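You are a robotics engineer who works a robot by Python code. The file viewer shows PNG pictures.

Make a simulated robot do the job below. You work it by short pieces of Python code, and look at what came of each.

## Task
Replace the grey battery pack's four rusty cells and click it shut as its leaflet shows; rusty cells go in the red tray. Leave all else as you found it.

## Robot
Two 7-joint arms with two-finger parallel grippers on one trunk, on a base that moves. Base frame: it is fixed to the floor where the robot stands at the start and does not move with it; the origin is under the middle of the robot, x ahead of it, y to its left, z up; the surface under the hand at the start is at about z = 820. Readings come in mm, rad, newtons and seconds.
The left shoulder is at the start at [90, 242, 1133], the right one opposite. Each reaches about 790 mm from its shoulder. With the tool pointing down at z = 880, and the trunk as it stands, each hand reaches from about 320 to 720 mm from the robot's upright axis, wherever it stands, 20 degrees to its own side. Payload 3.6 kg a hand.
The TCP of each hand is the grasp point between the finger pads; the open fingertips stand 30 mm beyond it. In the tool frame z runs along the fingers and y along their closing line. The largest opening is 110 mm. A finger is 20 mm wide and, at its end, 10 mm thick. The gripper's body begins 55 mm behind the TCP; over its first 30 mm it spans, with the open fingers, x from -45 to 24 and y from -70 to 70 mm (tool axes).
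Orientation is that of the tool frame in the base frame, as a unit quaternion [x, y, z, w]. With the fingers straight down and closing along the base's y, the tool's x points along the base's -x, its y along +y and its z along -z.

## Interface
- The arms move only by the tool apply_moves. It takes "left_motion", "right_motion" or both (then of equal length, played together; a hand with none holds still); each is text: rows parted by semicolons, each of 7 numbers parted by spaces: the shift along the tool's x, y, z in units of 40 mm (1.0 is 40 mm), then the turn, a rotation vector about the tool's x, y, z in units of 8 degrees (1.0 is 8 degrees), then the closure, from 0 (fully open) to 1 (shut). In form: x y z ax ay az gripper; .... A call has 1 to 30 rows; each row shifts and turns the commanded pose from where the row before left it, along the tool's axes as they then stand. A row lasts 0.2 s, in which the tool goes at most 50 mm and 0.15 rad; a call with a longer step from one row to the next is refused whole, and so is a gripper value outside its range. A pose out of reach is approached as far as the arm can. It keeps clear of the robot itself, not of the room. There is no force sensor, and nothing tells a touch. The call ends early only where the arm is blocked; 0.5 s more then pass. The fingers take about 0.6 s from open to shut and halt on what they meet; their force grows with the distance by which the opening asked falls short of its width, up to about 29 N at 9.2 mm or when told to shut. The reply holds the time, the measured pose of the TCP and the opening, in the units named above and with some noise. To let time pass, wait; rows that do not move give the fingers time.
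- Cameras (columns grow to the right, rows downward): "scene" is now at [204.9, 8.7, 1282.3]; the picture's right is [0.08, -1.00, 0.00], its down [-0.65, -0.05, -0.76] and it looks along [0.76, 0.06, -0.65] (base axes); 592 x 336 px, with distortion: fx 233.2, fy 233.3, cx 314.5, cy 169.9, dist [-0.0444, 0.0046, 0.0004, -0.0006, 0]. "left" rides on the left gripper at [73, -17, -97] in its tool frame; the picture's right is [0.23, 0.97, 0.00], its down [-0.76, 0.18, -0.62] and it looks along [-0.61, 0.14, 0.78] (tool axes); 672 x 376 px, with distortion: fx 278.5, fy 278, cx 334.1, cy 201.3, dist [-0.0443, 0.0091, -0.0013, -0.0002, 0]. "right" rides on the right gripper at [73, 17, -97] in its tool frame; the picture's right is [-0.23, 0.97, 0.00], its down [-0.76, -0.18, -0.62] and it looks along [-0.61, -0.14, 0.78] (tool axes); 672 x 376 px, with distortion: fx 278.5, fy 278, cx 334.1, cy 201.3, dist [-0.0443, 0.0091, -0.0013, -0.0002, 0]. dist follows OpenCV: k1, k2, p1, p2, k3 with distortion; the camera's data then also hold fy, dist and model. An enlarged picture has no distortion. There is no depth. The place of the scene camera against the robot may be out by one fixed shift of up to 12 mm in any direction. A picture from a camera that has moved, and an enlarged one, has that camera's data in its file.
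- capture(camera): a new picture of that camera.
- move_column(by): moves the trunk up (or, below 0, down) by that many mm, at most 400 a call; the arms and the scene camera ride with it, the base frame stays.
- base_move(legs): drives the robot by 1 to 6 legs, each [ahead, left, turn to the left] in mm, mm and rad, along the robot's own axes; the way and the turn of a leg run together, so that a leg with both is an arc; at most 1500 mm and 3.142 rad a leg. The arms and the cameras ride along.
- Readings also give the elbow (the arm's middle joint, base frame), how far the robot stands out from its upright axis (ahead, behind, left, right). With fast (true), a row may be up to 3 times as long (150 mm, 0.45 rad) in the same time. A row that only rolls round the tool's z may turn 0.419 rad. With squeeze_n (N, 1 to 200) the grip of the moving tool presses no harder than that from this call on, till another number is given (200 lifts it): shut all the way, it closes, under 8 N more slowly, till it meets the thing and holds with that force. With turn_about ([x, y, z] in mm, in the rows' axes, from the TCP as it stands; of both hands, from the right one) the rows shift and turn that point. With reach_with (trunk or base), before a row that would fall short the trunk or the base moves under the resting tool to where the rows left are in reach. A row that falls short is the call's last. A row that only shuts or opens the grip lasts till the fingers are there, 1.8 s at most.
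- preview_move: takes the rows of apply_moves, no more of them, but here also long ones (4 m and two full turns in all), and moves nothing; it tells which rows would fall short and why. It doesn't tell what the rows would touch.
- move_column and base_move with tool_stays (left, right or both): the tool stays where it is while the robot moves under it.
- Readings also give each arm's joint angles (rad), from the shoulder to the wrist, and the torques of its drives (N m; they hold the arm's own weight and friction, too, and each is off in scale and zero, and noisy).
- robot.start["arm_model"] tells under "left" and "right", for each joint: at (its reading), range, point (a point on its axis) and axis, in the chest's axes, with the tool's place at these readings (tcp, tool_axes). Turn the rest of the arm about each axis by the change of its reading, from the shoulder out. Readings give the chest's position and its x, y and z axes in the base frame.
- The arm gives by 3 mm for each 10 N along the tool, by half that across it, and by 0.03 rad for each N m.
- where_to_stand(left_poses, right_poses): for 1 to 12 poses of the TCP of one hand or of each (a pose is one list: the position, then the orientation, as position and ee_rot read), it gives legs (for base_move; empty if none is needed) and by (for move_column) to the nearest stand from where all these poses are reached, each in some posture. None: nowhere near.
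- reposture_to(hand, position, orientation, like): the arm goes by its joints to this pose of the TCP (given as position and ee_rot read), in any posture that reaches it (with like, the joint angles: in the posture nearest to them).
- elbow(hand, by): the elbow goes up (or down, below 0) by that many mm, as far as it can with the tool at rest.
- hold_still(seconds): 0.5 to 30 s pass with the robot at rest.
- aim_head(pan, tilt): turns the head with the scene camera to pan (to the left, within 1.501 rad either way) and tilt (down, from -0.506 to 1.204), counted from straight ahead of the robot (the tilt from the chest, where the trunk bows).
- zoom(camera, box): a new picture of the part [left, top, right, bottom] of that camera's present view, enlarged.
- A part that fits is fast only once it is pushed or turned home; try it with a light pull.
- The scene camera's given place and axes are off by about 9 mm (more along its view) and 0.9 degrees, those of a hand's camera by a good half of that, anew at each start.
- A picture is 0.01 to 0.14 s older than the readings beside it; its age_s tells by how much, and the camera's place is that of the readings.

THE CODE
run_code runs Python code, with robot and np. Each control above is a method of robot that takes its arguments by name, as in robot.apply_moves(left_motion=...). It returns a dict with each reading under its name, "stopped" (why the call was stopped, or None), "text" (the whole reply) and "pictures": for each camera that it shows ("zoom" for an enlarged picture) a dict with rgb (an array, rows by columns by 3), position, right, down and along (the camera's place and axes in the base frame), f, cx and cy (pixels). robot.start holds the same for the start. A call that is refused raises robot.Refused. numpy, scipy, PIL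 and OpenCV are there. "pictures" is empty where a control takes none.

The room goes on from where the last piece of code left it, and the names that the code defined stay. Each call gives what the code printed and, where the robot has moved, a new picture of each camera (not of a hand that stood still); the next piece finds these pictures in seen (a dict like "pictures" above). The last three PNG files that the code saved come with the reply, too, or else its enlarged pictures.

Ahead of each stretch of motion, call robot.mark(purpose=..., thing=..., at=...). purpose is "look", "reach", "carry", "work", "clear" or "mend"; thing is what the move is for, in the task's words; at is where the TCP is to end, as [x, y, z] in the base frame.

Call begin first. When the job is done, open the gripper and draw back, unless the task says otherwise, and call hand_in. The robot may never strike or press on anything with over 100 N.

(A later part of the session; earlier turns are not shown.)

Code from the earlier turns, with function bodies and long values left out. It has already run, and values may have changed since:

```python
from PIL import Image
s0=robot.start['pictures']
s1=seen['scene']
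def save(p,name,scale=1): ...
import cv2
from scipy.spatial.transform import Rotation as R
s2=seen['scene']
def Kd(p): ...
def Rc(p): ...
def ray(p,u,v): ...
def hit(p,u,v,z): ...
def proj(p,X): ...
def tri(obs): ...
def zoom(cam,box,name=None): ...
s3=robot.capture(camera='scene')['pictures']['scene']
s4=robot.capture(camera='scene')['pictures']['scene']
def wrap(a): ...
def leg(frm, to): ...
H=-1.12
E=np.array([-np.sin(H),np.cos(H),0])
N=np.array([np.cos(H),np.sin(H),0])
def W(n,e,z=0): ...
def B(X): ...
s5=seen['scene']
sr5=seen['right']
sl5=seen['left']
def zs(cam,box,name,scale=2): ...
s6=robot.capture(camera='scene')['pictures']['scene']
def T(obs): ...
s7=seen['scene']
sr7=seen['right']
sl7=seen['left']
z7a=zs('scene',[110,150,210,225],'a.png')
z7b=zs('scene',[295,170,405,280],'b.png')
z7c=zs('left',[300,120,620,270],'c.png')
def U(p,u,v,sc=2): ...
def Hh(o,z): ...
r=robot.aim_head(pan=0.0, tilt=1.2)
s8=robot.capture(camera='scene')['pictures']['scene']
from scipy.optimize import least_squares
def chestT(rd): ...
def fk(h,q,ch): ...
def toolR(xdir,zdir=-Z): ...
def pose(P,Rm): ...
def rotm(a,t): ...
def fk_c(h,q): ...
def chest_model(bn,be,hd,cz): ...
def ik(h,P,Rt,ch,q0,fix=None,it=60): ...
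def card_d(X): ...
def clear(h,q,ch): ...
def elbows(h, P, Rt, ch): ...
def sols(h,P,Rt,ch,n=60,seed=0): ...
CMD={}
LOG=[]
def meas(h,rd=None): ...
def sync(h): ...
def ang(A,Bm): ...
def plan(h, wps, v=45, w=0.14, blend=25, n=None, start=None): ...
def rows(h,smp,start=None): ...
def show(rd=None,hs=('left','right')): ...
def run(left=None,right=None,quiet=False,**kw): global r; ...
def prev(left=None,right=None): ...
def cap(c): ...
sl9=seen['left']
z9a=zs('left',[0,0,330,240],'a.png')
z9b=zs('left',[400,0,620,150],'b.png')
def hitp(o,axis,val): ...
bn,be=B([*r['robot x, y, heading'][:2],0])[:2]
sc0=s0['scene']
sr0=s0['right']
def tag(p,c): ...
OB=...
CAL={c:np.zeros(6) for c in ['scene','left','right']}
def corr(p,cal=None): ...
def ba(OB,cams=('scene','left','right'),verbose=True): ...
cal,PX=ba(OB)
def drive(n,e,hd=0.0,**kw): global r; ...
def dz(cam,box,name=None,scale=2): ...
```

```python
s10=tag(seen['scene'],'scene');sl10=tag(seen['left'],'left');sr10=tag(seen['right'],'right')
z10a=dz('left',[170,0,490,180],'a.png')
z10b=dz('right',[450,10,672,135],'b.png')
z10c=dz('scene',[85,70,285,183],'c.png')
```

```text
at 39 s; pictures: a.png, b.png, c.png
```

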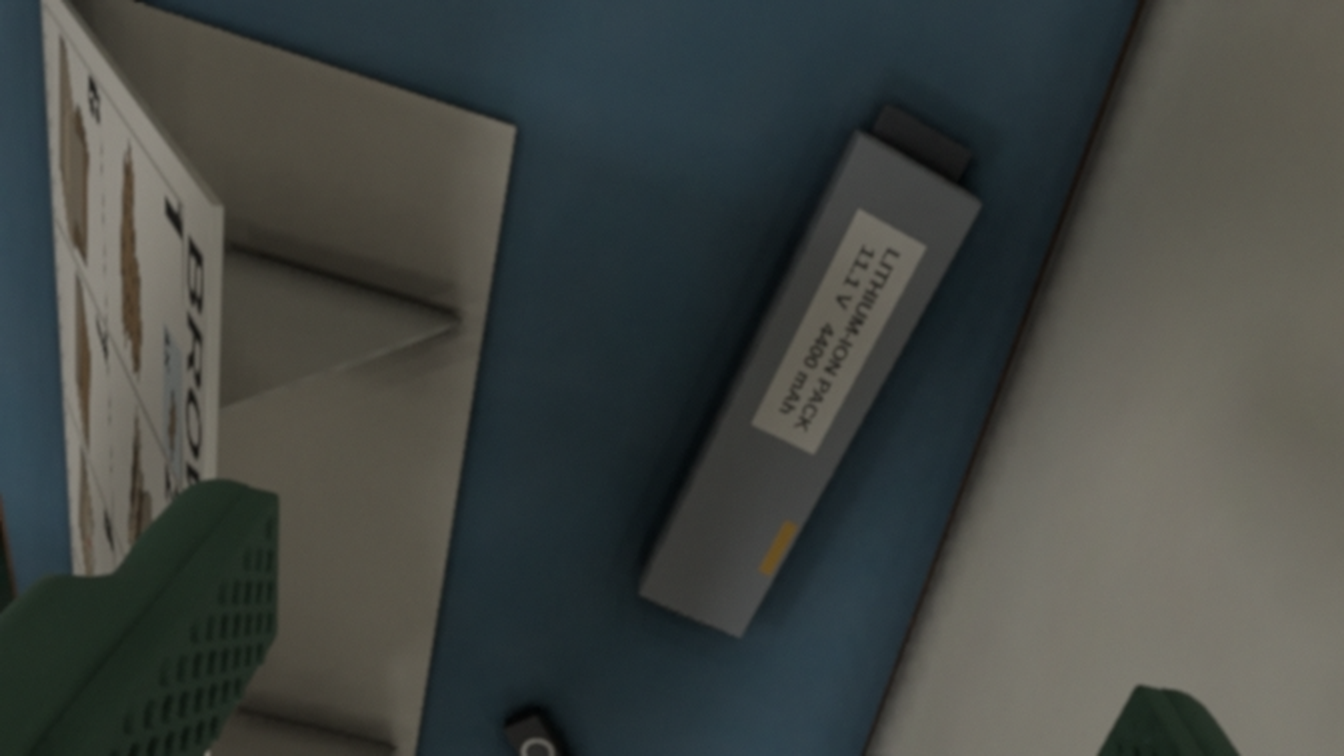

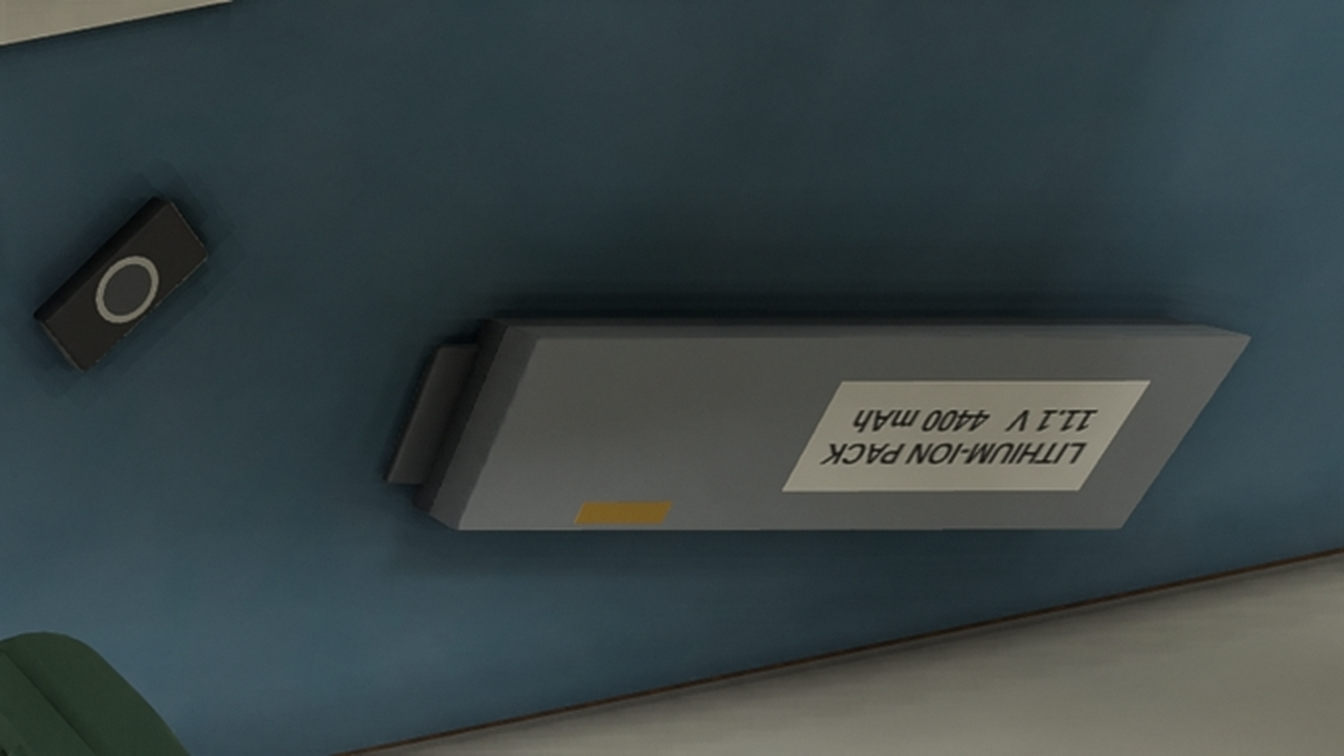

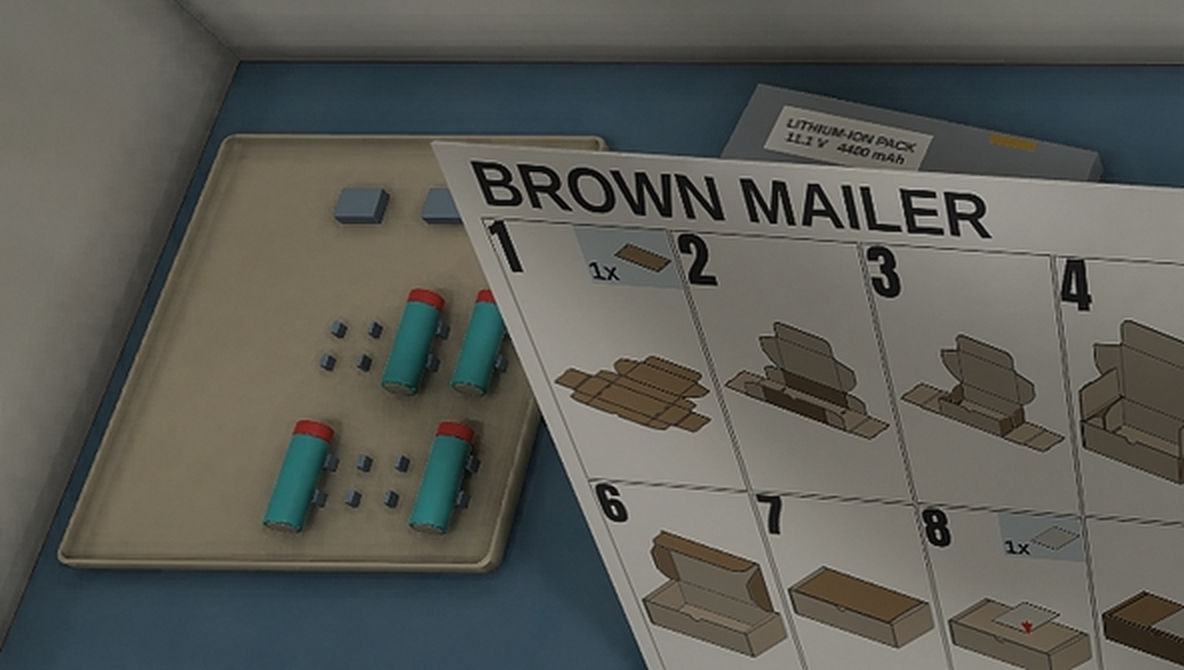

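```python
OB['packBR']+=[U(z10a,741,637),U(z10b,458,529),U(z10c,1097,152)]
OB['packBL']=[U(z10a,982,204),U(z10b,1122,528),U(z10c,758,84),U(z7c,427,549)]
OB['packFL']=[U(z10a,859,130),U(z10b,1251,336),U(z7c,480,489)]
OB['packFR']=[U(z10a,639,595),U(z10b,538,337),U(z9b,412,452)]
OB['labBR']=[U(z10a,815,455),U(z10b,781,491),U(z9b,709,245),U(z10c,933,136),U(z7c,282,475)]
OB['labFR']=[U(z10a,751,425),U(z10b,842,381),U(z9b,641,196),U(z7c,311,437)]
OB['labBL']=[U(z10a,927,246),U(z10b,1078,490),U(z10c,783,106),U(z7c,406,527)]
OB['labFL']=[U(z10a,858,208),U(z10b,1151,380),U(z10c,764,148),U(z7c,439,493)]
OB['gold']=[U(z10a,779,548),U(z10b,623,513),U(z9b,615,385),U(z10c,1013,143),U(z7c,208,455)]
OB['spk2']=[U(z10a,538,750),U(z10b,127,289),U(z9b,186,691),(sr7,537,146)]
OB['mTL']+=[U(z10a,222,206),U(z10c,432,142)]
OB['mTR']+=[(s10,336,100)]
OB['beigeFL']+=[U(z10c,60,560)];OB['beigeFR']+=[U(z10c,494,566)]
OB['beigeBL']=[U(z10c,224,137),U(z7a,672,104)]
OB['wallcorner']=[U(z7a,722,42),U(s8,215,69),U(z10c,240,61)]
OB['fan']+=[(s10,395,162)]; OB['coin']+=[(s10,376,182)]
OB['mFootR']+=[(sr10,408,19),(sl10,265,205)]
OB['lTR']=[o for i,o in enumerate(OB['lTR']) if i!=1]; OB['mBL']=OB['mBL'][:2]+[U(z10a,42,-3)]
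OB['cellFL']+=[U(z10c,314,429)];OB['cellFR']+=[U(z10c,457,430)]
OB['cellBM']=[U(z7a,797,281),U(z10c,427,297)]
OB['stand1']=[U(z7a,775,181),U(z10c,362,200)]
cal,PX=ba(OB); CAL.update(cal)
def Hc(o,z): return B(hit(corr(o[0]),o[1],o[2],z))
print('wall',Hc(U(z10a,1143,0),825),Hc(U(z10a,868,750),825),Hc(U(z10b,1340,556),825),Hc(U(z10b,350,755),825))
print('foot L',Hc(U(z10a,516,126),827))
print('tabs',Hc(U(z10a,888,102),829),Hc(U(z10a,972,155),829),Hc(U(z10b,440,347),829),Hc(U(z10b,388,483),829))
print('beige BR',Hc(U(z10c,603,138),835),'left wall',Hc(U(z10c,2,650),825))
```

```text
scene [ 3.82  5.48 12.22] [0.33 1.07 0.54]
left [-4.1   9.23 -7.07] [-0.21 -0.24  0.08]
right [-3.04  9.54 -1.61] [-0.28 -0.46 -0.32]
coin [344.2  881.47 831.3 ] [1.9, 2.2, 2.3, 2.0, 0.7, 4.8, 6.6, 0.4, 1.9]
spk [310.17 961.81 841.41] [2.1, 0.9, 3.7, 0.6, 6.5]
fan [413.48 820.13 836.01] [2.1, 2.6, 2.4, 2.2, 4.8, 3.7]
mBR [ 291.69 1028.8   832.26] [0.5, 1.9, 0.9, 2.0, 1.8, 10.5]
mTR [ 441.9  1019.72 1092.74] [2.7, 3.4, 1.5, 3.9, 1.1, 7.7]
mTL [ 467.09 1437.6  1092.25] [1.9, 2.9, 5.9, 2.8, 0.1, 1.5]
mBL [ 316.82 1439.34  837.22] [9.6, 7.8, 2.4]
mFootR [ 483.94 1015.86  830.79] [3.7, 3.0, 4.6, 3.8, 2.1, 7.5]
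beigeFL [ 381.52 1797.57  840.51] [1.6, 0.9, 0.9, 1.3]
beigeFR [ 385.87 1555.82  833.75] [0.9, 2.1, 3.9, 0.4]
lBR [288.73 335.24 831.86] [7.6, 12.3, 4.2, 13.4, 0.9, 1.3, 4.1, 4.2, 9.5]
lBL [285.04 756.3  831.24] [2.7, 8.3, 2.4, 4.8, 3.9, 0.5, 0.5]
lTL [ 435.48  754.74 1089.34] [2.9, 1.1, 4.7, 0.1, 3.7]
lTR [ 441.57  337.44 1089.45] [1.6, 1.4, 1.8]
benchFL [ 259.28 1823.58  828.37] [1.4, 1.3, 0.6, 0.7, 3.8]
wallcorner [ 736.92 1813.42  841.57] [1.9, 1.3, 0.3]
greyTL [ 661.81  166.72 1088.9 ] [2.3, 0.2, 1.8, 2.4]
packBR [ 657.59 1232.3   859.27] [0.8, 2.2, 0.7, 0.9, 2.3]
cellFL [ 466.39 1680.11  840.22] [1.7, 0.5, 2.7, 0.8]
cellFR [ 468.35 1597.55  838.4 ] [1.4, 0.2, 5.1, 1.5]
redNR [467.11 800.7  855.53] [1.4, 1.0, 13.2, 2.6]
redFR [637.27 802.11 860.98] [1.7, 2.1, 1.1]
redFL [634.58 926.22 857.25] [4.3, 4.1, 8.4]
shelf1 [ 290.48 1783.81  466.7 ] [6.4, 1.7, 3.3]
packBL [ 707.16 1453.82  860.56] [1.0, 0.3, 1.6, 0.2]
packFL [ 649.16 1467.57  858.22] [1.0, 1.3, 1.5]
packFR [ 600.12 1244.81  858.94] [1.3, 0.6, 1.5]
labBR [ 668.22 1335.63  860.11] [1.0, 0.1, 0.5, 2.2, 0.3]
labFR [ 634.84 1343.13  860.  ] [1.0, 0.4, 0.6, 1.4]
labBL [ 690.04 1433.44  860.54] [0.5, 0.5, 2.3, 2.8]
labFL [ 656.58 1440.78  860.4 ] [0.2, 0.3, 0.6, 0.8]
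gold [ 664.17 1285.68  859.5 ] [0.6, 0.9, 0.9, 2.0, 1.6]
spk2 [ 561.34 1123.01  840.72] [0.9, 2.0, 0.9, 8.9]
beigeBL [ 677.49 1805.56  839.23] [0.7, 1.0]
cellBM [ 557.61 1638.12  840.88] [0.4, 0.3]
stand1 [ 631.41 1704.46  836.21] [1.3, 0.9]
wall [ 753.91 1533.85  825.  ] [ 758.89 1155.89  825.  ] [ 756.08 1574.98  825.  ] [ 758.7  1231.15  825.  ]
foot L [ 507.63 1434.62  827.  ]
tabs [ 662.13 1477.87  829.  ] [ 704.42 1467.22  829.  ] [ 606.67 1232.4   829.  ] [ 649.62 1223.7   829.  ]
beige BR [ 683.36 1561.91  835.  ] left wall [ 332.75 1827.79  825.  ]
at 39 s; pictures: none, as the robot has not moved
```

```python
def card_d(X):
    X=np.atleast_2d(X); n=X@N;e=X@E;z=X[:,2]
    de=np.maximum(0,np.maximum(1018-e,e-1440)); n=n-0.06*(np.clip(e,1018,1440)-1018)
    V=[np.array([292,830.]),np.array([442,1093.]),np.array([475,830.])]
    Q=np.c_[n,z]; d=[]
    for a,b in [(V[0],V[1]),(V[1],V[2])]:
        t=np.clip((Q-a)@(b-a)/((b-a)@(b-a)),0,1); d.append(np.linalg.norm(Q-a-t[:,None]*(b-a),axis=1))
    return np.hypot(np.min(d,axis=0),de)
def best(h,P,Rt,ch):
    o=elbows(h,P,Rt,ch)
    return '   --   ' if o is None else '%3d/%3d '%(o[0],max(o[1]))
for pn in [590,610,630]:
  print('pack n',pn)
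  for be in [1280,1340,1400]:
    for cz in [1100,1160,1220]:
      ch=chest_model(42,be,0,cz); s=f'{be} {cz} R:'
      for e in [1210,1256,1330,1404]: s+=best('right',W(pn+16,e,868),toolR(-E),ch)
      s+=' L:'
      for e in [1256,1330,1404,1450]: s+=best('left',W(pn+16,e,868),toolR(E),ch)
      print(s)
```

```text
pack n 590
1280 1100 R:498/ 80 515/ 74 551/ 55 593/ 11  L:537/ 57 505/ 67 482/ 83 472/106 
1280 1160 R:518/ 86 535/ 79 569/ 56    --    L:556/ 60 525/ 73 503/ 80 494/103 
1280 1220 R:545/ 85 561/ 76 593/ 42    --    L:581/ 54 551/ 72 530/ 79 522/ 98 
1340 1100 R:480/ 81 493/ 79 521/ 69 558/ 48  L:569/ 36 530/ 58 500/ 89 485/112 
1340 1160 R:501/ 89 513/ 85 541/ 73 576/ 47  L:587/ 34 550/ 62 520/ 85 506/109 
1340 1220 R:529/ 90 540/ 85 566/ 69    --    L:   --   575/ 57 546/ 77 533/104 
1400 1100 R:470/ 84 477/ 80 498/ 75 528/ 64  L:   --   561/ 46 524/ 92 505/116 
1400 1160 R:491/ 91 498/ 88 518/ 81 547/ 67  L:   --   579/ 40 543/ 86 525/113 
1400 1220 R:519/ 94 526/ 89 545/ 80 572/ 62  L:   --      --   569/ 75 551/106 
pack n 610
1280 1100 R:516/ 81 533/ 73 568/ 48    --    L:555/ 54 523/ 70 501/ 89 492/114 
1280 1160 R:536/ 87 553/ 77 586/ 45    --    L:573/ 56 543/ 75 522/ 85 513/110 
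1280 1220 R:563/ 84 578/ 70    --      --    L:   --   569/ 71 549/ 82 541/102 
1340 1100 R:500/ 86 512/ 81 539/ 68 575/ 39  L:586/ 25 548/ 56 518/ 96 504/121 
1340 1160 R:520/ 93 532/ 87 558/ 71 593/ 32  L:   --   567/ 59 538/ 90 525/117 
1340 1220 R:547/ 93 559/ 85 584/ 62    --    L:   --   592/ 47 565/ 79 552/108 
1400 1100 R:490/ 89 497/ 85 516/ 77 545/ 62  L:   --   578/ 43 542/ 98 523/126 
1400 1160 R:511/ 96 518/ 92 536/ 82 564/ 64  L:   --   596/ 23 561/ 89 543/120 
1400 1220 R:538/ 97 545/ 92 563/ 79 589/ 52  L:   --      --   586/ 71 569/109 
pack n 630
1280 1100 R:535/ 80 552/ 68 585/ 34    --    L:572/ 46 542/ 68 520/ 93 512/118 
1280 1160 R:555/ 84 571/ 70    --      --    L:591/ 40 562/ 71 541/ 87 533/113 
1280 1220 R:581/ 76 596/ 50    --      --    L:   --   587/ 61 567/ 80 560/102 
1340 1100 R:519/ 87 531/ 80 557/ 62 592/ 20  L:   --   566/ 50 537/100 524/128 
1340 1160 R:540/ 93 551/ 85 576/ 62    --    L:   --   585/ 48 557/ 91 544/121 
1340 1220 R:566/ 90 577/ 79    --      --    L:   --      --   583/ 73 570/108 
1400 1100 R:510/ 91 516/ 87 535/ 75 563/ 55  L:   --   595/ 27 560/101 542/132 
1400 1160 R:530/ 98 537/ 93 555/ 80 582/ 53  L:   --      --   579/ 87 562/124 
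1400 1220 R:557/ 96 564/ 90 581/ 72    --    L:   --      --      --   587/105
at 39 s; pictures: none, as the robot has not moved
```

```python
robot.mark(purpose="reach", thing="grey battery pack", at=list(r['left_position']))
drive(39,1335,tool_stays='left')
print(r['stands out'])
```

```text
t 45.1 stopped None base [  34.91 1334.51] -0.003 chest [  42.19 1331.87 1417.6 ]
  left [ 585.21 1441.76 1293.8 ] err [0. 0. 0.] 0.0 w 110.1 el [ 373.04 1629.79 1436.7 ] q [ 1.64  0.27 -1.41  1.09  2.29 -2.17  0.  ] tq [17.65 -0.2   7.45  0.66  0.06 -0.06 -0.14]
  right [ 475.97 1151.12 1296.2 ] err [0. 0. 0.] 0.0 w 110.2 el [ 307.98  918.14 1504.1 ] q [ 1.96  0.68 -1.85  1.79 -1.85  1.78 -2.64] tq [16.58 -1.88  7.4  -0.07 -0.05  0.11 -0.02]
[620.0, 293.0, 369.0, 487.0]
at 45 s; pictures: scene, right
```

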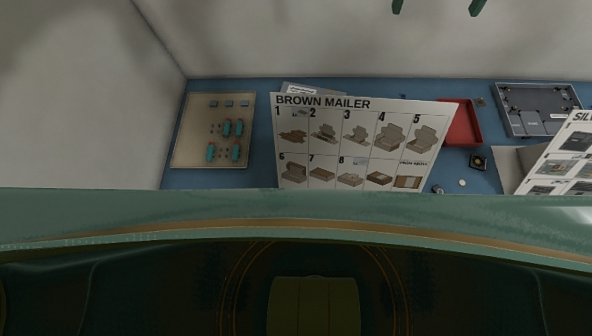

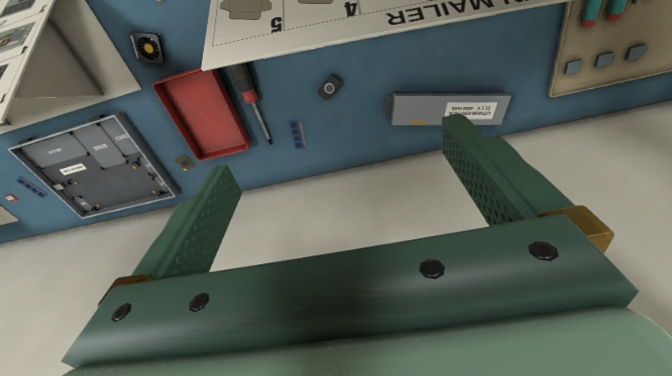

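```python
s11=tag(seen['scene'],'scene');sr11=tag(seen['right'],'right');sl11=tag(cap('left'),'left')
z11a=dz('scene',[130,80,290,172],'a.png')
z11b=dz('left',[170,0,490,180])
z11c=dz('right',[300,0,672,150],'c.png')
def overlay(p,pts,name,scale=2,lines=()):
    im=cv2.resize(np.asarray(p['rgb']).astype(np.uint8),None,fx=scale,fy=scale,interpolation=cv2.INTER_CUBIC)
    q=corr(p)
    for X in pts:
        u,v=(proj(q,X)+0.5)*scale-0.5
        if abs(u)<5000 and abs(v)<5000: cv2.drawMarker(im,(int(round(u)),int(round(v))),(255,0,255),cv2.MARKER_CROSS,9,1)
    for L in lines:
        uv=(np.atleast_2d(proj(q,np.array(L)))+0.5)*scale-0.5
        cv2.polylines(im,[np.round(uv*16).astype(np.int32)],False,(255,255,0),1,cv2.LINE_AA,4)
    Image.fromarray(im).save(name)
kk=['packBR','packBL','packFL','packFR','labBR','labFR','labBL','labFL','gold','spk2','mTL']
overlay(z11b,[PX[k] for k in kk],'b.png'); overlay(z11c,[PX[k] for k in kk+['stand1','cellBM']],'c.png')
```

```text
at 45 s; pictures: a.png, b.png, c.png
```

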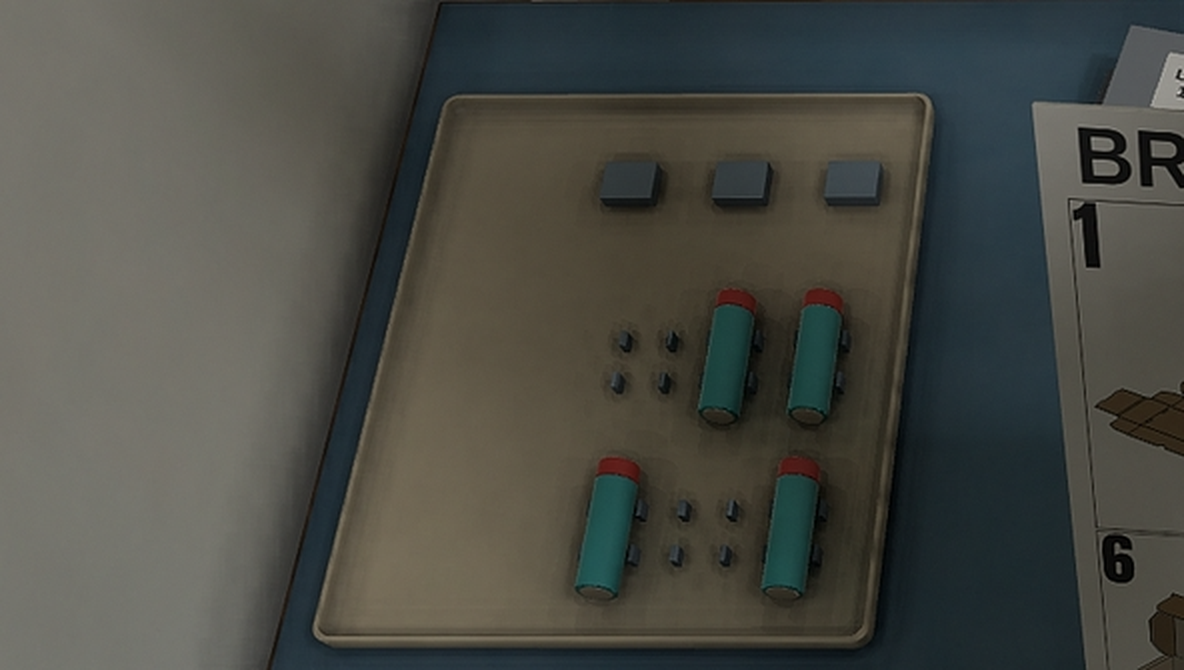

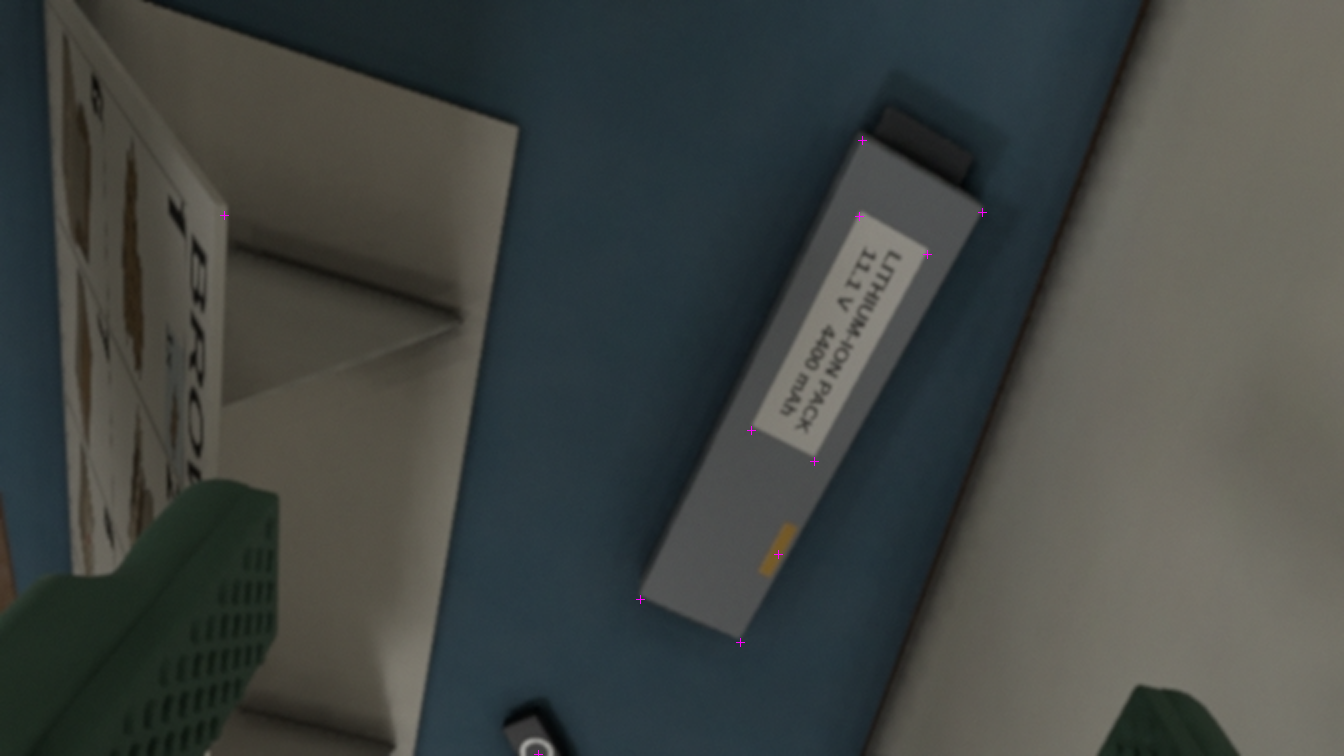

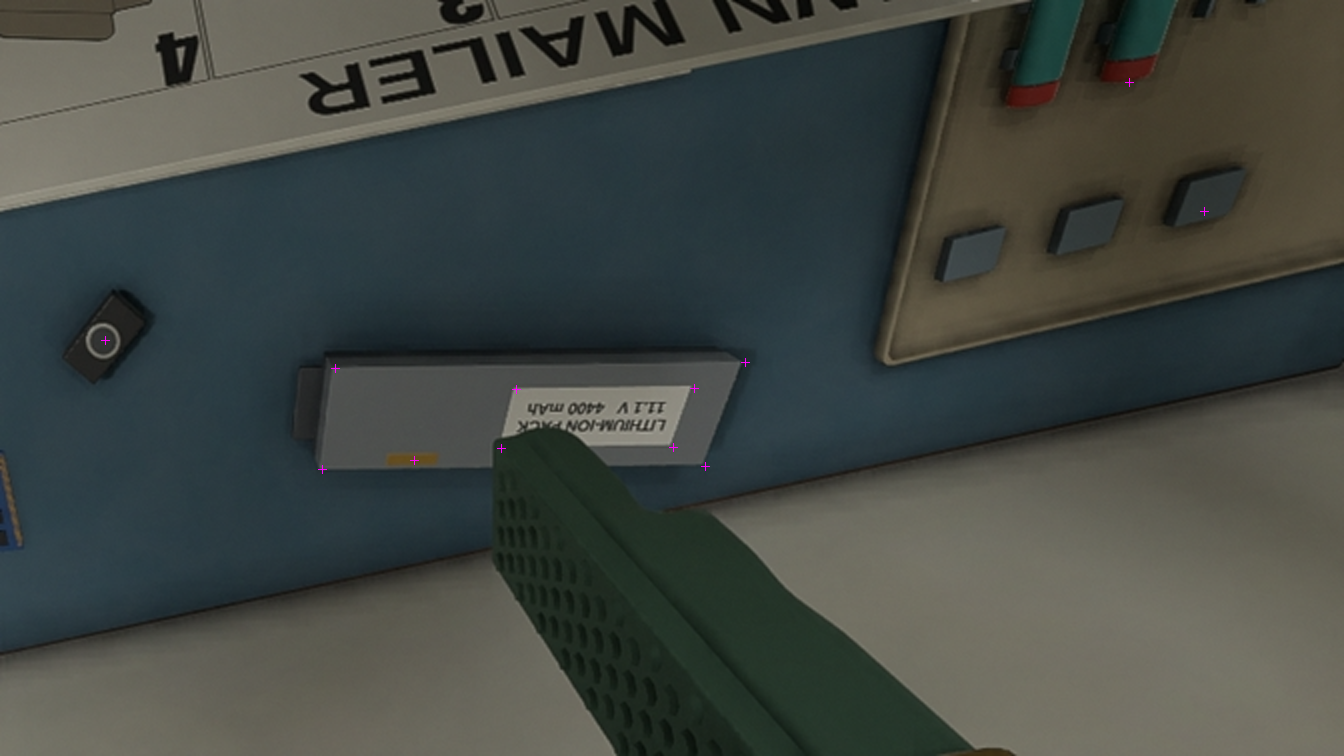

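```python
ch=chestT(r)
P=W(590,1125,1280); Rt=toolR(-E)
q0=np.array(r['right_joint angles']); 
for j3 in [-1.9,-2.1,-2.3]:
    qq=np.array([1.9,0.3,j3,1.2,-1.5,1.5,1.9])
    q,ok=ik('right',P,Rt,ch,qq,fix=2)
    print(ok,q,B(fk('right',q,ch)[2][3]))
    if j3==-2.1: qt=q
tr=np.array([B(fk('right',q0+(qt-q0)*t,ch)[0]) for t in np.linspace(0,1,8)]); print(tr)
```

```text
True [ 1.86  0.47 -1.9   1.17 -1.83  1.79  1.66] [ 343.9   973.59 1486.52]
True [ 1.96  0.43 -2.1   1.17 -1.61  1.66  1.68] [ 340.79  983.24 1510.6 ]
True [ 2.05  0.37 -2.3   1.17 -1.39  1.53  1.67] [ 337.63  998.26 1533.31]
[[ 473.41 1150.75 1295.43]
 [ 489.87 1149.27 1290.84]
 [ 506.43 1146.97 1286.71]
 [ 523.07 1143.89 1283.24]
 [ 539.75 1140.07 1280.63]
 [ 556.46 1135.58 1279.09]
 [ 573.17 1130.53 1278.82]
 [ 589.82 1125.01 1280.03]]
at 45 s; pictures: none, as the robot has not moved
```

```python
robot.mark(purpose="reach", thing="grey battery pack", at=list(W(590,1125,1030)))
ps=pose(P,Rt)
r=robot.reposture_to(hand='right',position=ps[:3],orientation=ps[3:],like=[float(x) for x in qt]); LOG.append(r)
CMD['right']=(P,Rt); show()
sr12=tag(cap('right'),'right'); z12=dz('right',[170,0,490,180])
overlay(z12,[PX[k] for k in kk+['stand1','cellBM']],'a.png')
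```

```text
t 50.2 stopped None base [  34.87 1334.42] -0.003 chest [  43.79 1332.21 1416.6 ]
  left [ 585.35 1441.59 1293.8 ] err [ 0.14 -0.18  0.  ] 0.0 w 110.1 el [ 373.04 1629.79 1436.7 ] q [ 1.64  0.27 -1.41  1.09  2.29 -2.17  0.  ] tq [17.5   0.4   7.21  0.81  0.05 -0.01 -0.11]
  right [ 590.76 1125.45 1280.7 ] err [0.76 0.45 0.7 ] 0.005 w 110.2 el [ 340.06  976.83 1510.8 ] q [ 1.96  0.44 -2.08  1.18 -1.63  1.67  1.68] tq [20.17 -1.27  6.28 -0.93 -0.09  0.15 -0.03]
at 50 s; pictures: scene, right, a.png
```

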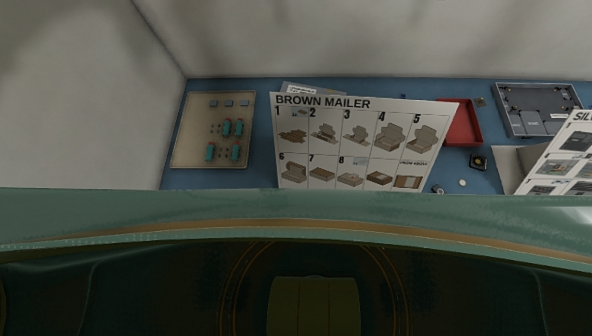

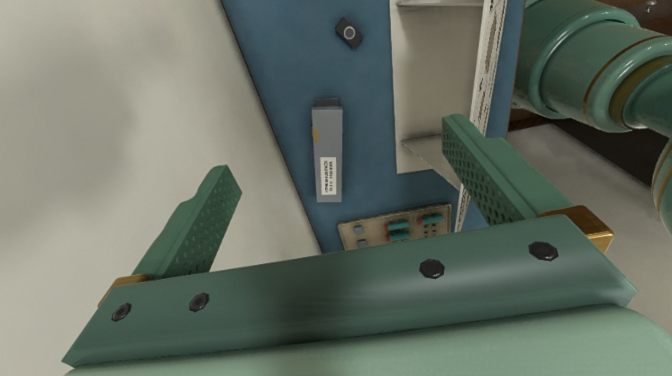

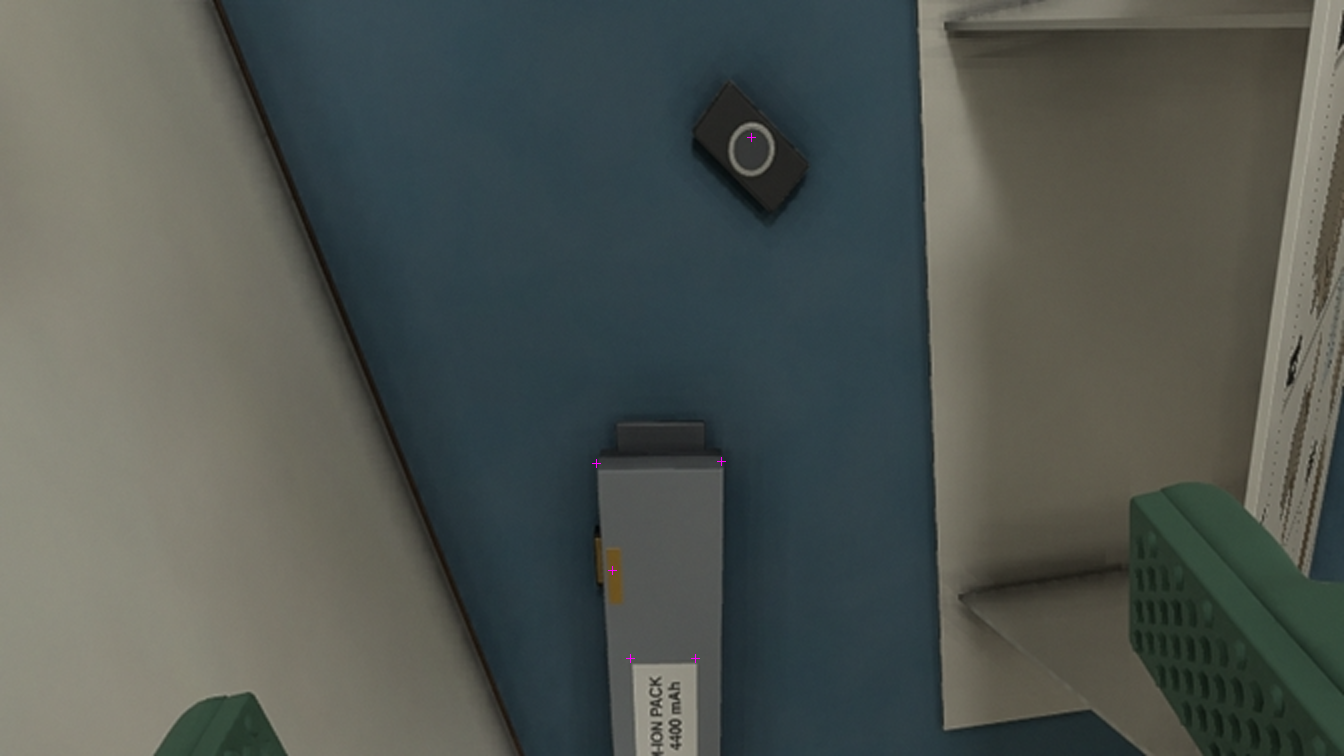

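```python
robot.mark(purpose="reach", thing="grey battery pack", at=list(W(585,1442,1044)))
r=robot.move_column(by=-250); LOG.append(r); sync('left');sync('right'); show()
r=robot.aim_head(pan=0.0,tilt=0.35); print(r['chest axes'])
z13l=dz('left',[170,0,500,186]); z13r=dz('right',[150,40,480,226])
overlay(z13l,[PX[k] for k in kk],'a.png');overlay(z13r,[PX[k] for k in kk],'b.png')
```

```text
t 53.7 stopped None base [  34.87 1334.42] -0.003 chest [  96.16 1332.75 1169.8 ]
  left [ 585.75 1441.73 1044.9 ] err [0. 0. 0.] 0.0 w 110.1 el [ 411.18 1668.88 1199.2 ] q [ 1.85  0.41 -1.51  1.42  2.36 -2.08  0.15] tq [15.71 -0.2   8.2  -0.23  0.    0.02 -0.15]
  right [ 590.41 1124.73 1031.6 ] err [0. 0. 0.] 0.0 w 110.2 el [ 373.61  934.81 1244.5 ] q [ 2.06  0.62 -1.89  1.49 -1.84  1.77  1.84] tq [17.91 -2.37  6.98 -0.22 -0.01  0.03 -0.08]
[[0.4293, -0.8879, -0.1654], [0.9003, 0.4353, 0.0], [0.072, -0.1489, 0.9862]]
at 55 s; pictures: scene, right, left, a.png, b.png
```

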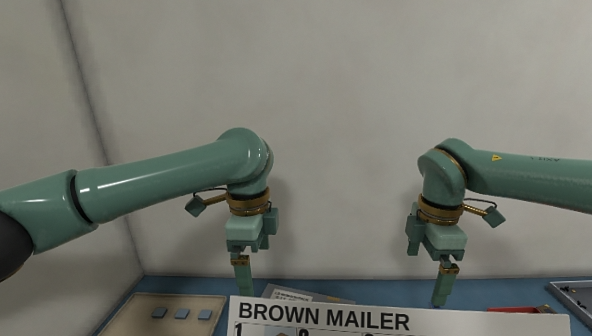

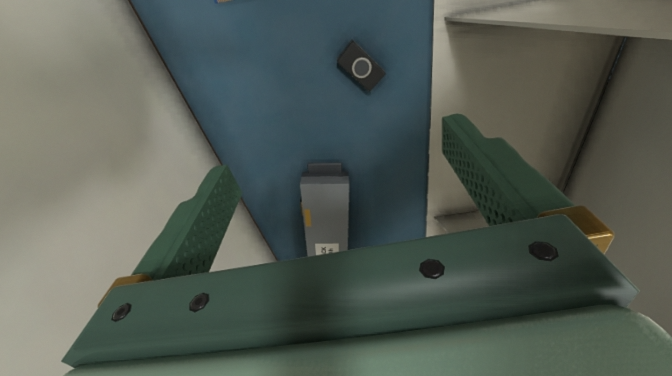

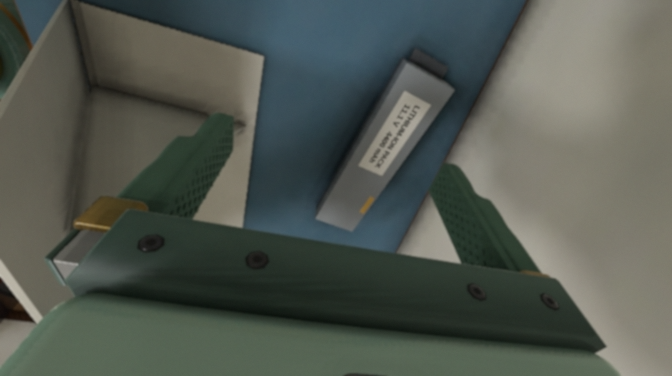

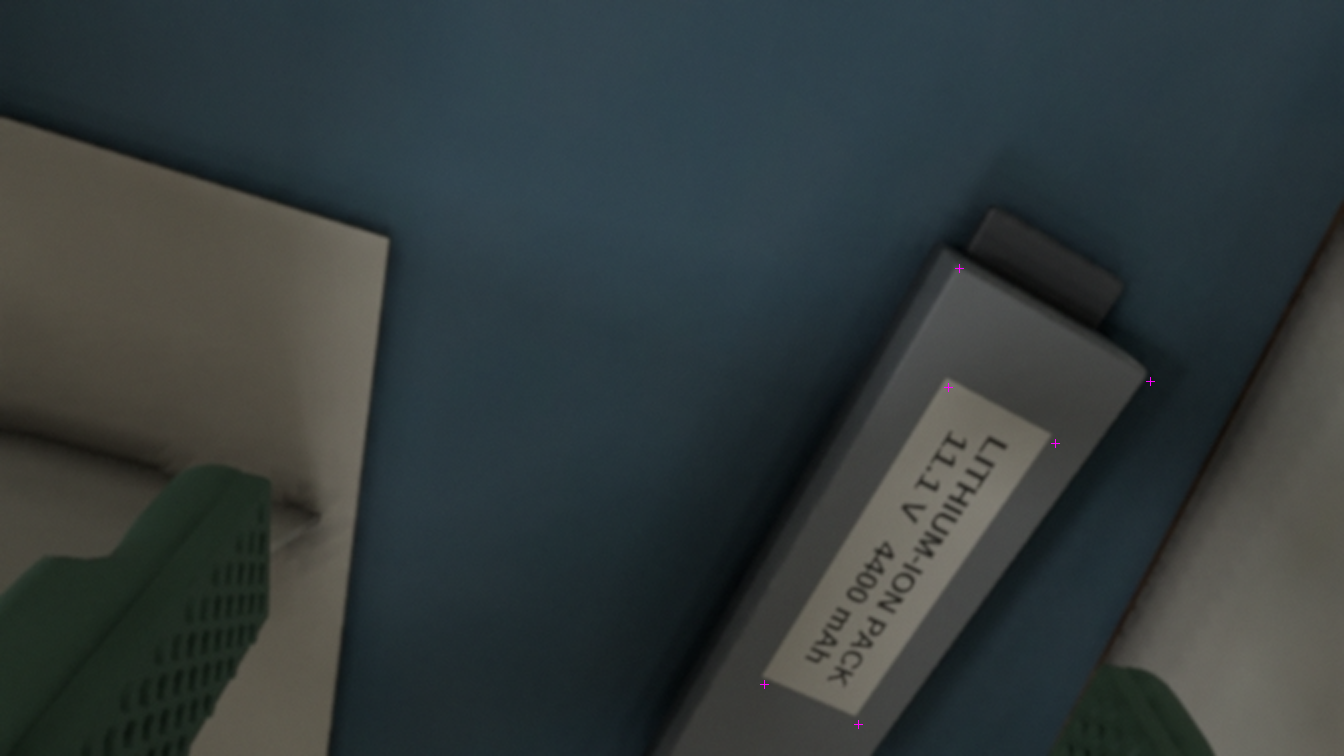

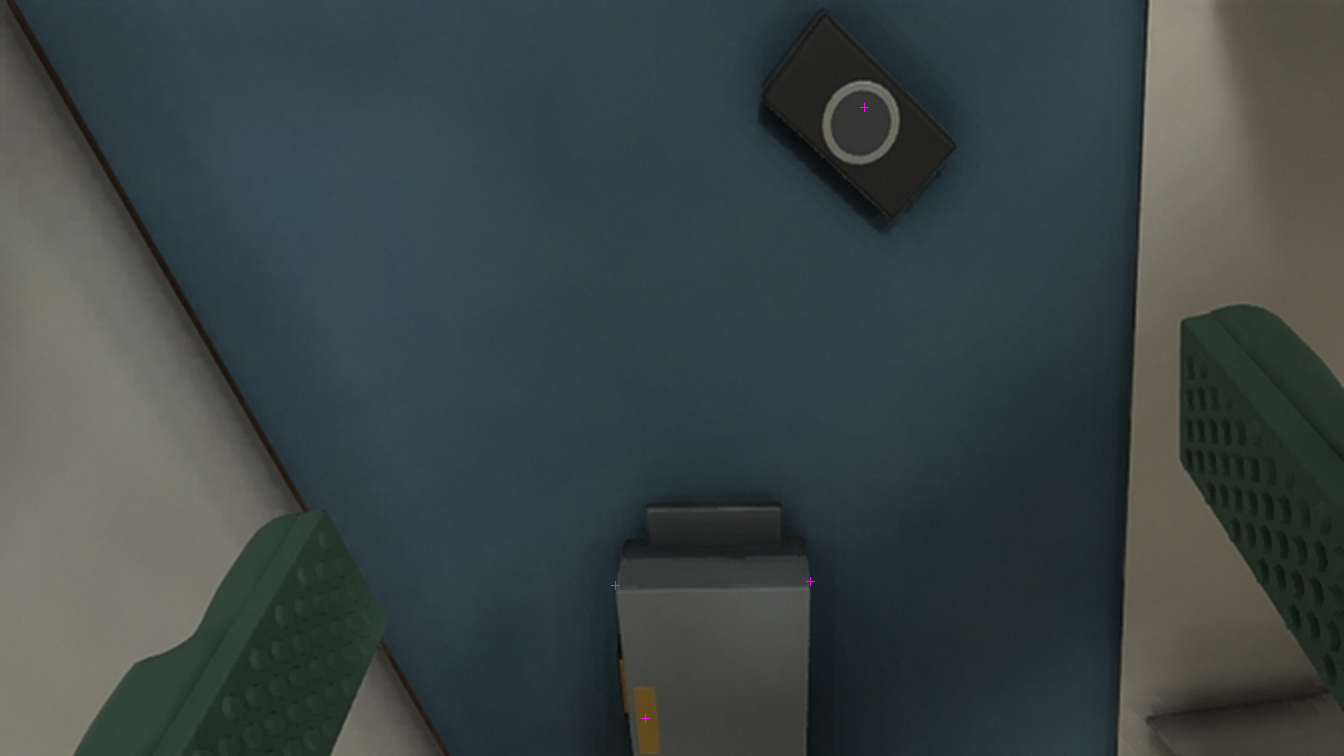

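```python
s13=tag(seen['scene'],'scene');sl13=tag(seen['left'],'left');sr13=tag(seen['right'],'right')
def tile(ps,name,scale=1,cols=2):
    ims=[cv2.resize(np.asarray(p['rgb'] if isinstance(p,dict) else p).astype(np.uint8),None,fx=scale,fy=scale,interpolation=cv2.INTER_CUBIC) for p in ps]
    while len(ims)%cols: ims.append(np.zeros_like(ims[0]))
    Image.fromarray(np.vstack([np.hstack(ims[i:i+cols]) for i in range(0,len(ims),cols)])).save(name)
def bright(p,g=0.6): return (255*(np.asarray(p['rgb'])/255.)**g).astype(np.uint8)
fl1=dz('left',[160,100,290,173]);fl2=dz('left',[390,150,520,223])
fr1=dz('right',[155,150,285,223]);fr2=dz('right',[390,100,520,173])
print(fl1['rgb'].shape)
tile([bright(p) for p in [fl1,fl2,fr1,fr2]],'a.png')
for h,ps in [('left',(fl1,fl2)),('right',(fr1,fr2))]:
    P,Rm=meas(h)
    for p,sy in zip(ps,(-1,1)):
        print(h,sy,'nom',proj(p,[P+Rm@[sx*10,sy*55,30] for sx in (1,-1)]).ravel(),'cal',proj(corr(p),[P+Rm@[sx*10,sy*55,30] for sx in (1,-1)]).ravel())
    print(Rm.T@(ps[0]['position']-P), (Rc(ps[0])@Rm).round(4).tolist())
```

```text
(378, 672, 3)
left -1 nom [352.96 132.17 354.81 313.33] cal [416.59  63.05 412.31 241.55]
left 1 nom [253.45  99.99 173.17 246.07] cal [259.32  30.23 181.78 175.19]
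[ 73.77 -17.94 -95.77] [[0.2252, 0.9743, -0.0029], [-0.7613, 0.1742, -0.6245], [-0.6079, 0.143, 0.781]]
right -1 nom [393.88  97.89 473.19 242.94] cal [414.13  19.76 491.08 169.73]
right 1 nom [253.66 130.71 252.84 308.81] cal [262.17  42.84 260.68 225.66]
[ 74.39  17.75 -97.65] [[-0.2283, 0.9736, 0.0016], [-0.7613, -0.1775, -0.6235], [-0.6069, -0.1436, 0.7817]]
at 55 s; pictures: a.png
```

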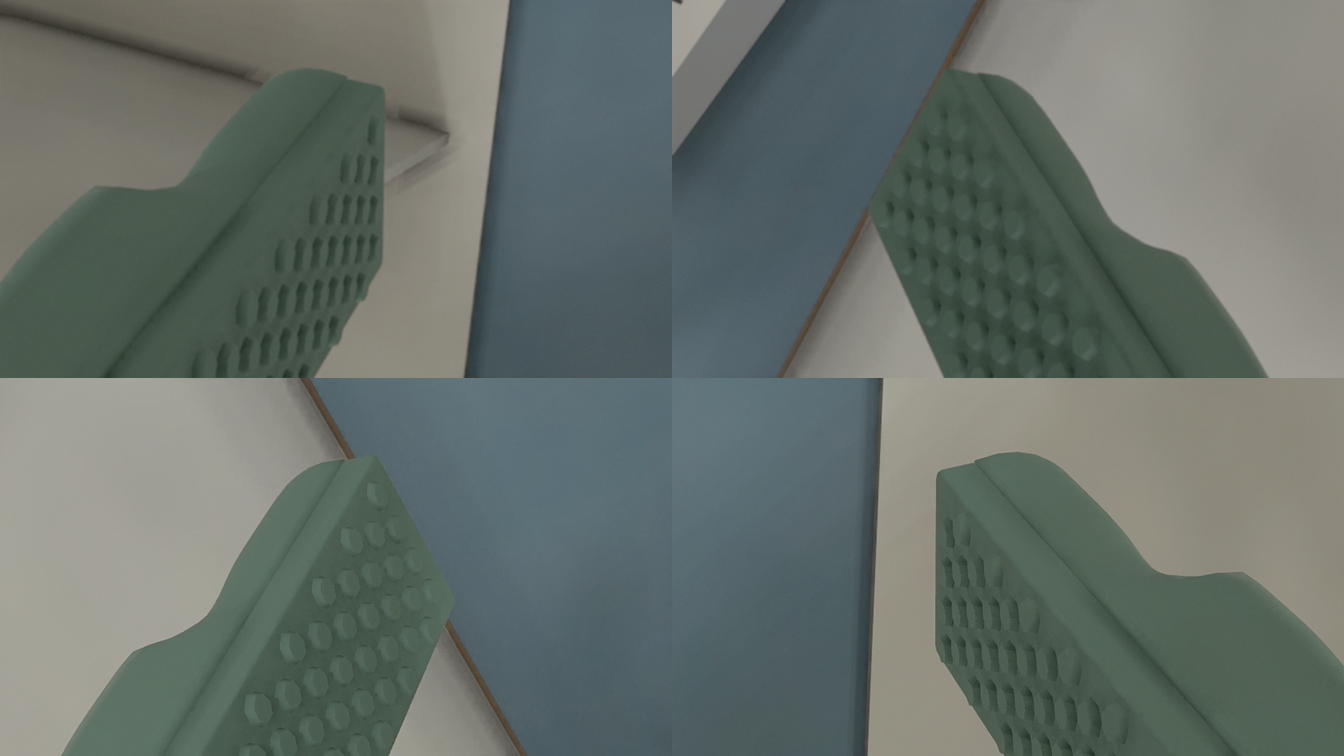

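```python
np.set_printoptions(precision=3,suppress=True,linewidth=170)
for i in range(5):
    a=robot.capture(camera='left'); p=a['pictures']['left']
    print(list(a.keys()) if i==0 else '',a.get('left_position'),a.get('left_ee_rot'),p['position'],p['along'],a.get('time_s'))
print(a['text'])
print(r['left_position'],r['left_ee_rot'])
```

```text
['stopped', 'text', 'taken', 'pictures'] None None [1611.1  148.  1141.1] [-0.488 -0.387 -0.782] None
 None None [1611.1  148.  1141.1] [-0.488 -0.387 -0.782] None
 None None [1611.1  148.  1141.1] [-0.488 -0.387 -0.782] None
 None None [1611.1  148.  1141.1] [-0.488 -0.387 -0.782] None
 None None [1611.1  148.  1141.1] [-0.488 -0.387 -0.782] None
taken
[1552.1, 100.5, 1045.2] [0.975, 0.22, 0.0, -0.002]
at 55 s; pictures: none, as the robot has not moved
```

```python
def rel(p,rd,h):
    P,Rm=meas(h,rd); return Rm.T@(np.array(p['position'])-P),(Rc(p)@Rm)
for p,rd,h in [(s0['left'],robot.start,'left'),(sl9,LOG[0],'left'),(z9a,LOG[0],'left'),(sl10,LOG[1],'left'),(z10a,LOG[1],'left'),(sl11,LOG[2],'left'),(z13l,LOG[4],'left'),(sl13,LOG[4],'left'),(fl1,LOG[4],'left'),
  (sr0,robot.start,'right'),(sr10,LOG[1],'right'),(z10b,LOG[1],'right'),(sr11,LOG[2],'right'),(z12,LOG[3],'right'),(z13r,LOG[4],'right'),(sr13,LOG[4],'right'),(fr1,LOG[4],'right')]:
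    a,b=rel(p,rd,h); print(h,a,b[2],b[0],p['position'])
```

```text
left [ 72.  -17.4 -95.8] [-0.606  0.141  0.783] [0.228 0.974 0.   ] [ 418.4  233.3 1110.4]
left [ 72.781 -15.792 -96.472] [-0.607  0.142  0.782] [ 0.228  0.974 -0.   ] [1355.6  285.3 1392.3]
left [ 72.781 -15.792 -96.472] [-0.607  0.142  0.782] [ 0.228  0.974 -0.   ] [1355.6  285.3 1392.3]
left [ 72.125 -18.279 -97.6  ] [-0.606  0.144  0.782] [ 0.227  0.974 -0.003] [1611.1  146.4 1392.1]
left [ 72.125 -18.279 -97.6  ] [-0.606  0.144  0.782] [ 0.227  0.974 -0.003] [1611.1  146.4 1392.1]
left [ 74.206 -15.974 -97.575] [-0.608  0.14   0.782] [0.226 0.974 0.001] [1613.2  147.4 1391.3]
left [ 72.829 -17.732 -96.134] [-0.608  0.141  0.782] [ 0.225  0.974 -0.001] [1611.1  148.  1141.1]
left [ 72.829 -17.732 -96.134] [-0.608  0.141  0.782] [ 0.225  0.974 -0.001] [1611.1  148.  1141.1]
left [ 72.829 -17.732 -96.134] [-0.608  0.141  0.782] [ 0.225  0.974 -0.001] [1611.1  148.  1141.1]
right [ 74.4  18.3 -96.5] [-0.606 -0.142  0.783] [-0.227  0.974  0.   ] [ 364.9 -162.3 1112.5]
right [ 74.826  16.451 -95.717] [-0.608 -0.141  0.782] [-0.227  0.974 -0.001] [ 983.9   28.6 1391.5]
right [ 74.826  16.451 -95.717] [-0.608 -0.141  0.782] [-0.227  0.974 -0.001] [ 983.9   28.6 1391.5]
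right [ 76.058  16.082 -96.412] [-0.607 -0.142  0.782] [-0.225  0.974  0.003] [1224.8  148.7 1392.5]
right [ 74.253  16.863 -96.205] [-0.606 -0.139  0.783] [-0.226  0.974 -0.001] [1195.9  -58.9 1376.6]
right [ 74.144  18.919 -94.69 ] [-0.608 -0.147  0.78 ] [-0.226  0.974  0.008] [1194.7  -57.  1126.3]
right [ 74.144  18.919 -94.69 ] [-0.608 -0.147  0.78 ] [-0.226  0.974  0.008] [1194.7  -57.  1126.3]
right [ 74.144  18.919 -94.69 ] [-0.608 -0.147  0.78 ] [-0.226  0.974  0.008] [1194.7  -57.  1126.3]
at 55 s; pictures: none, as the robot has not moved
```

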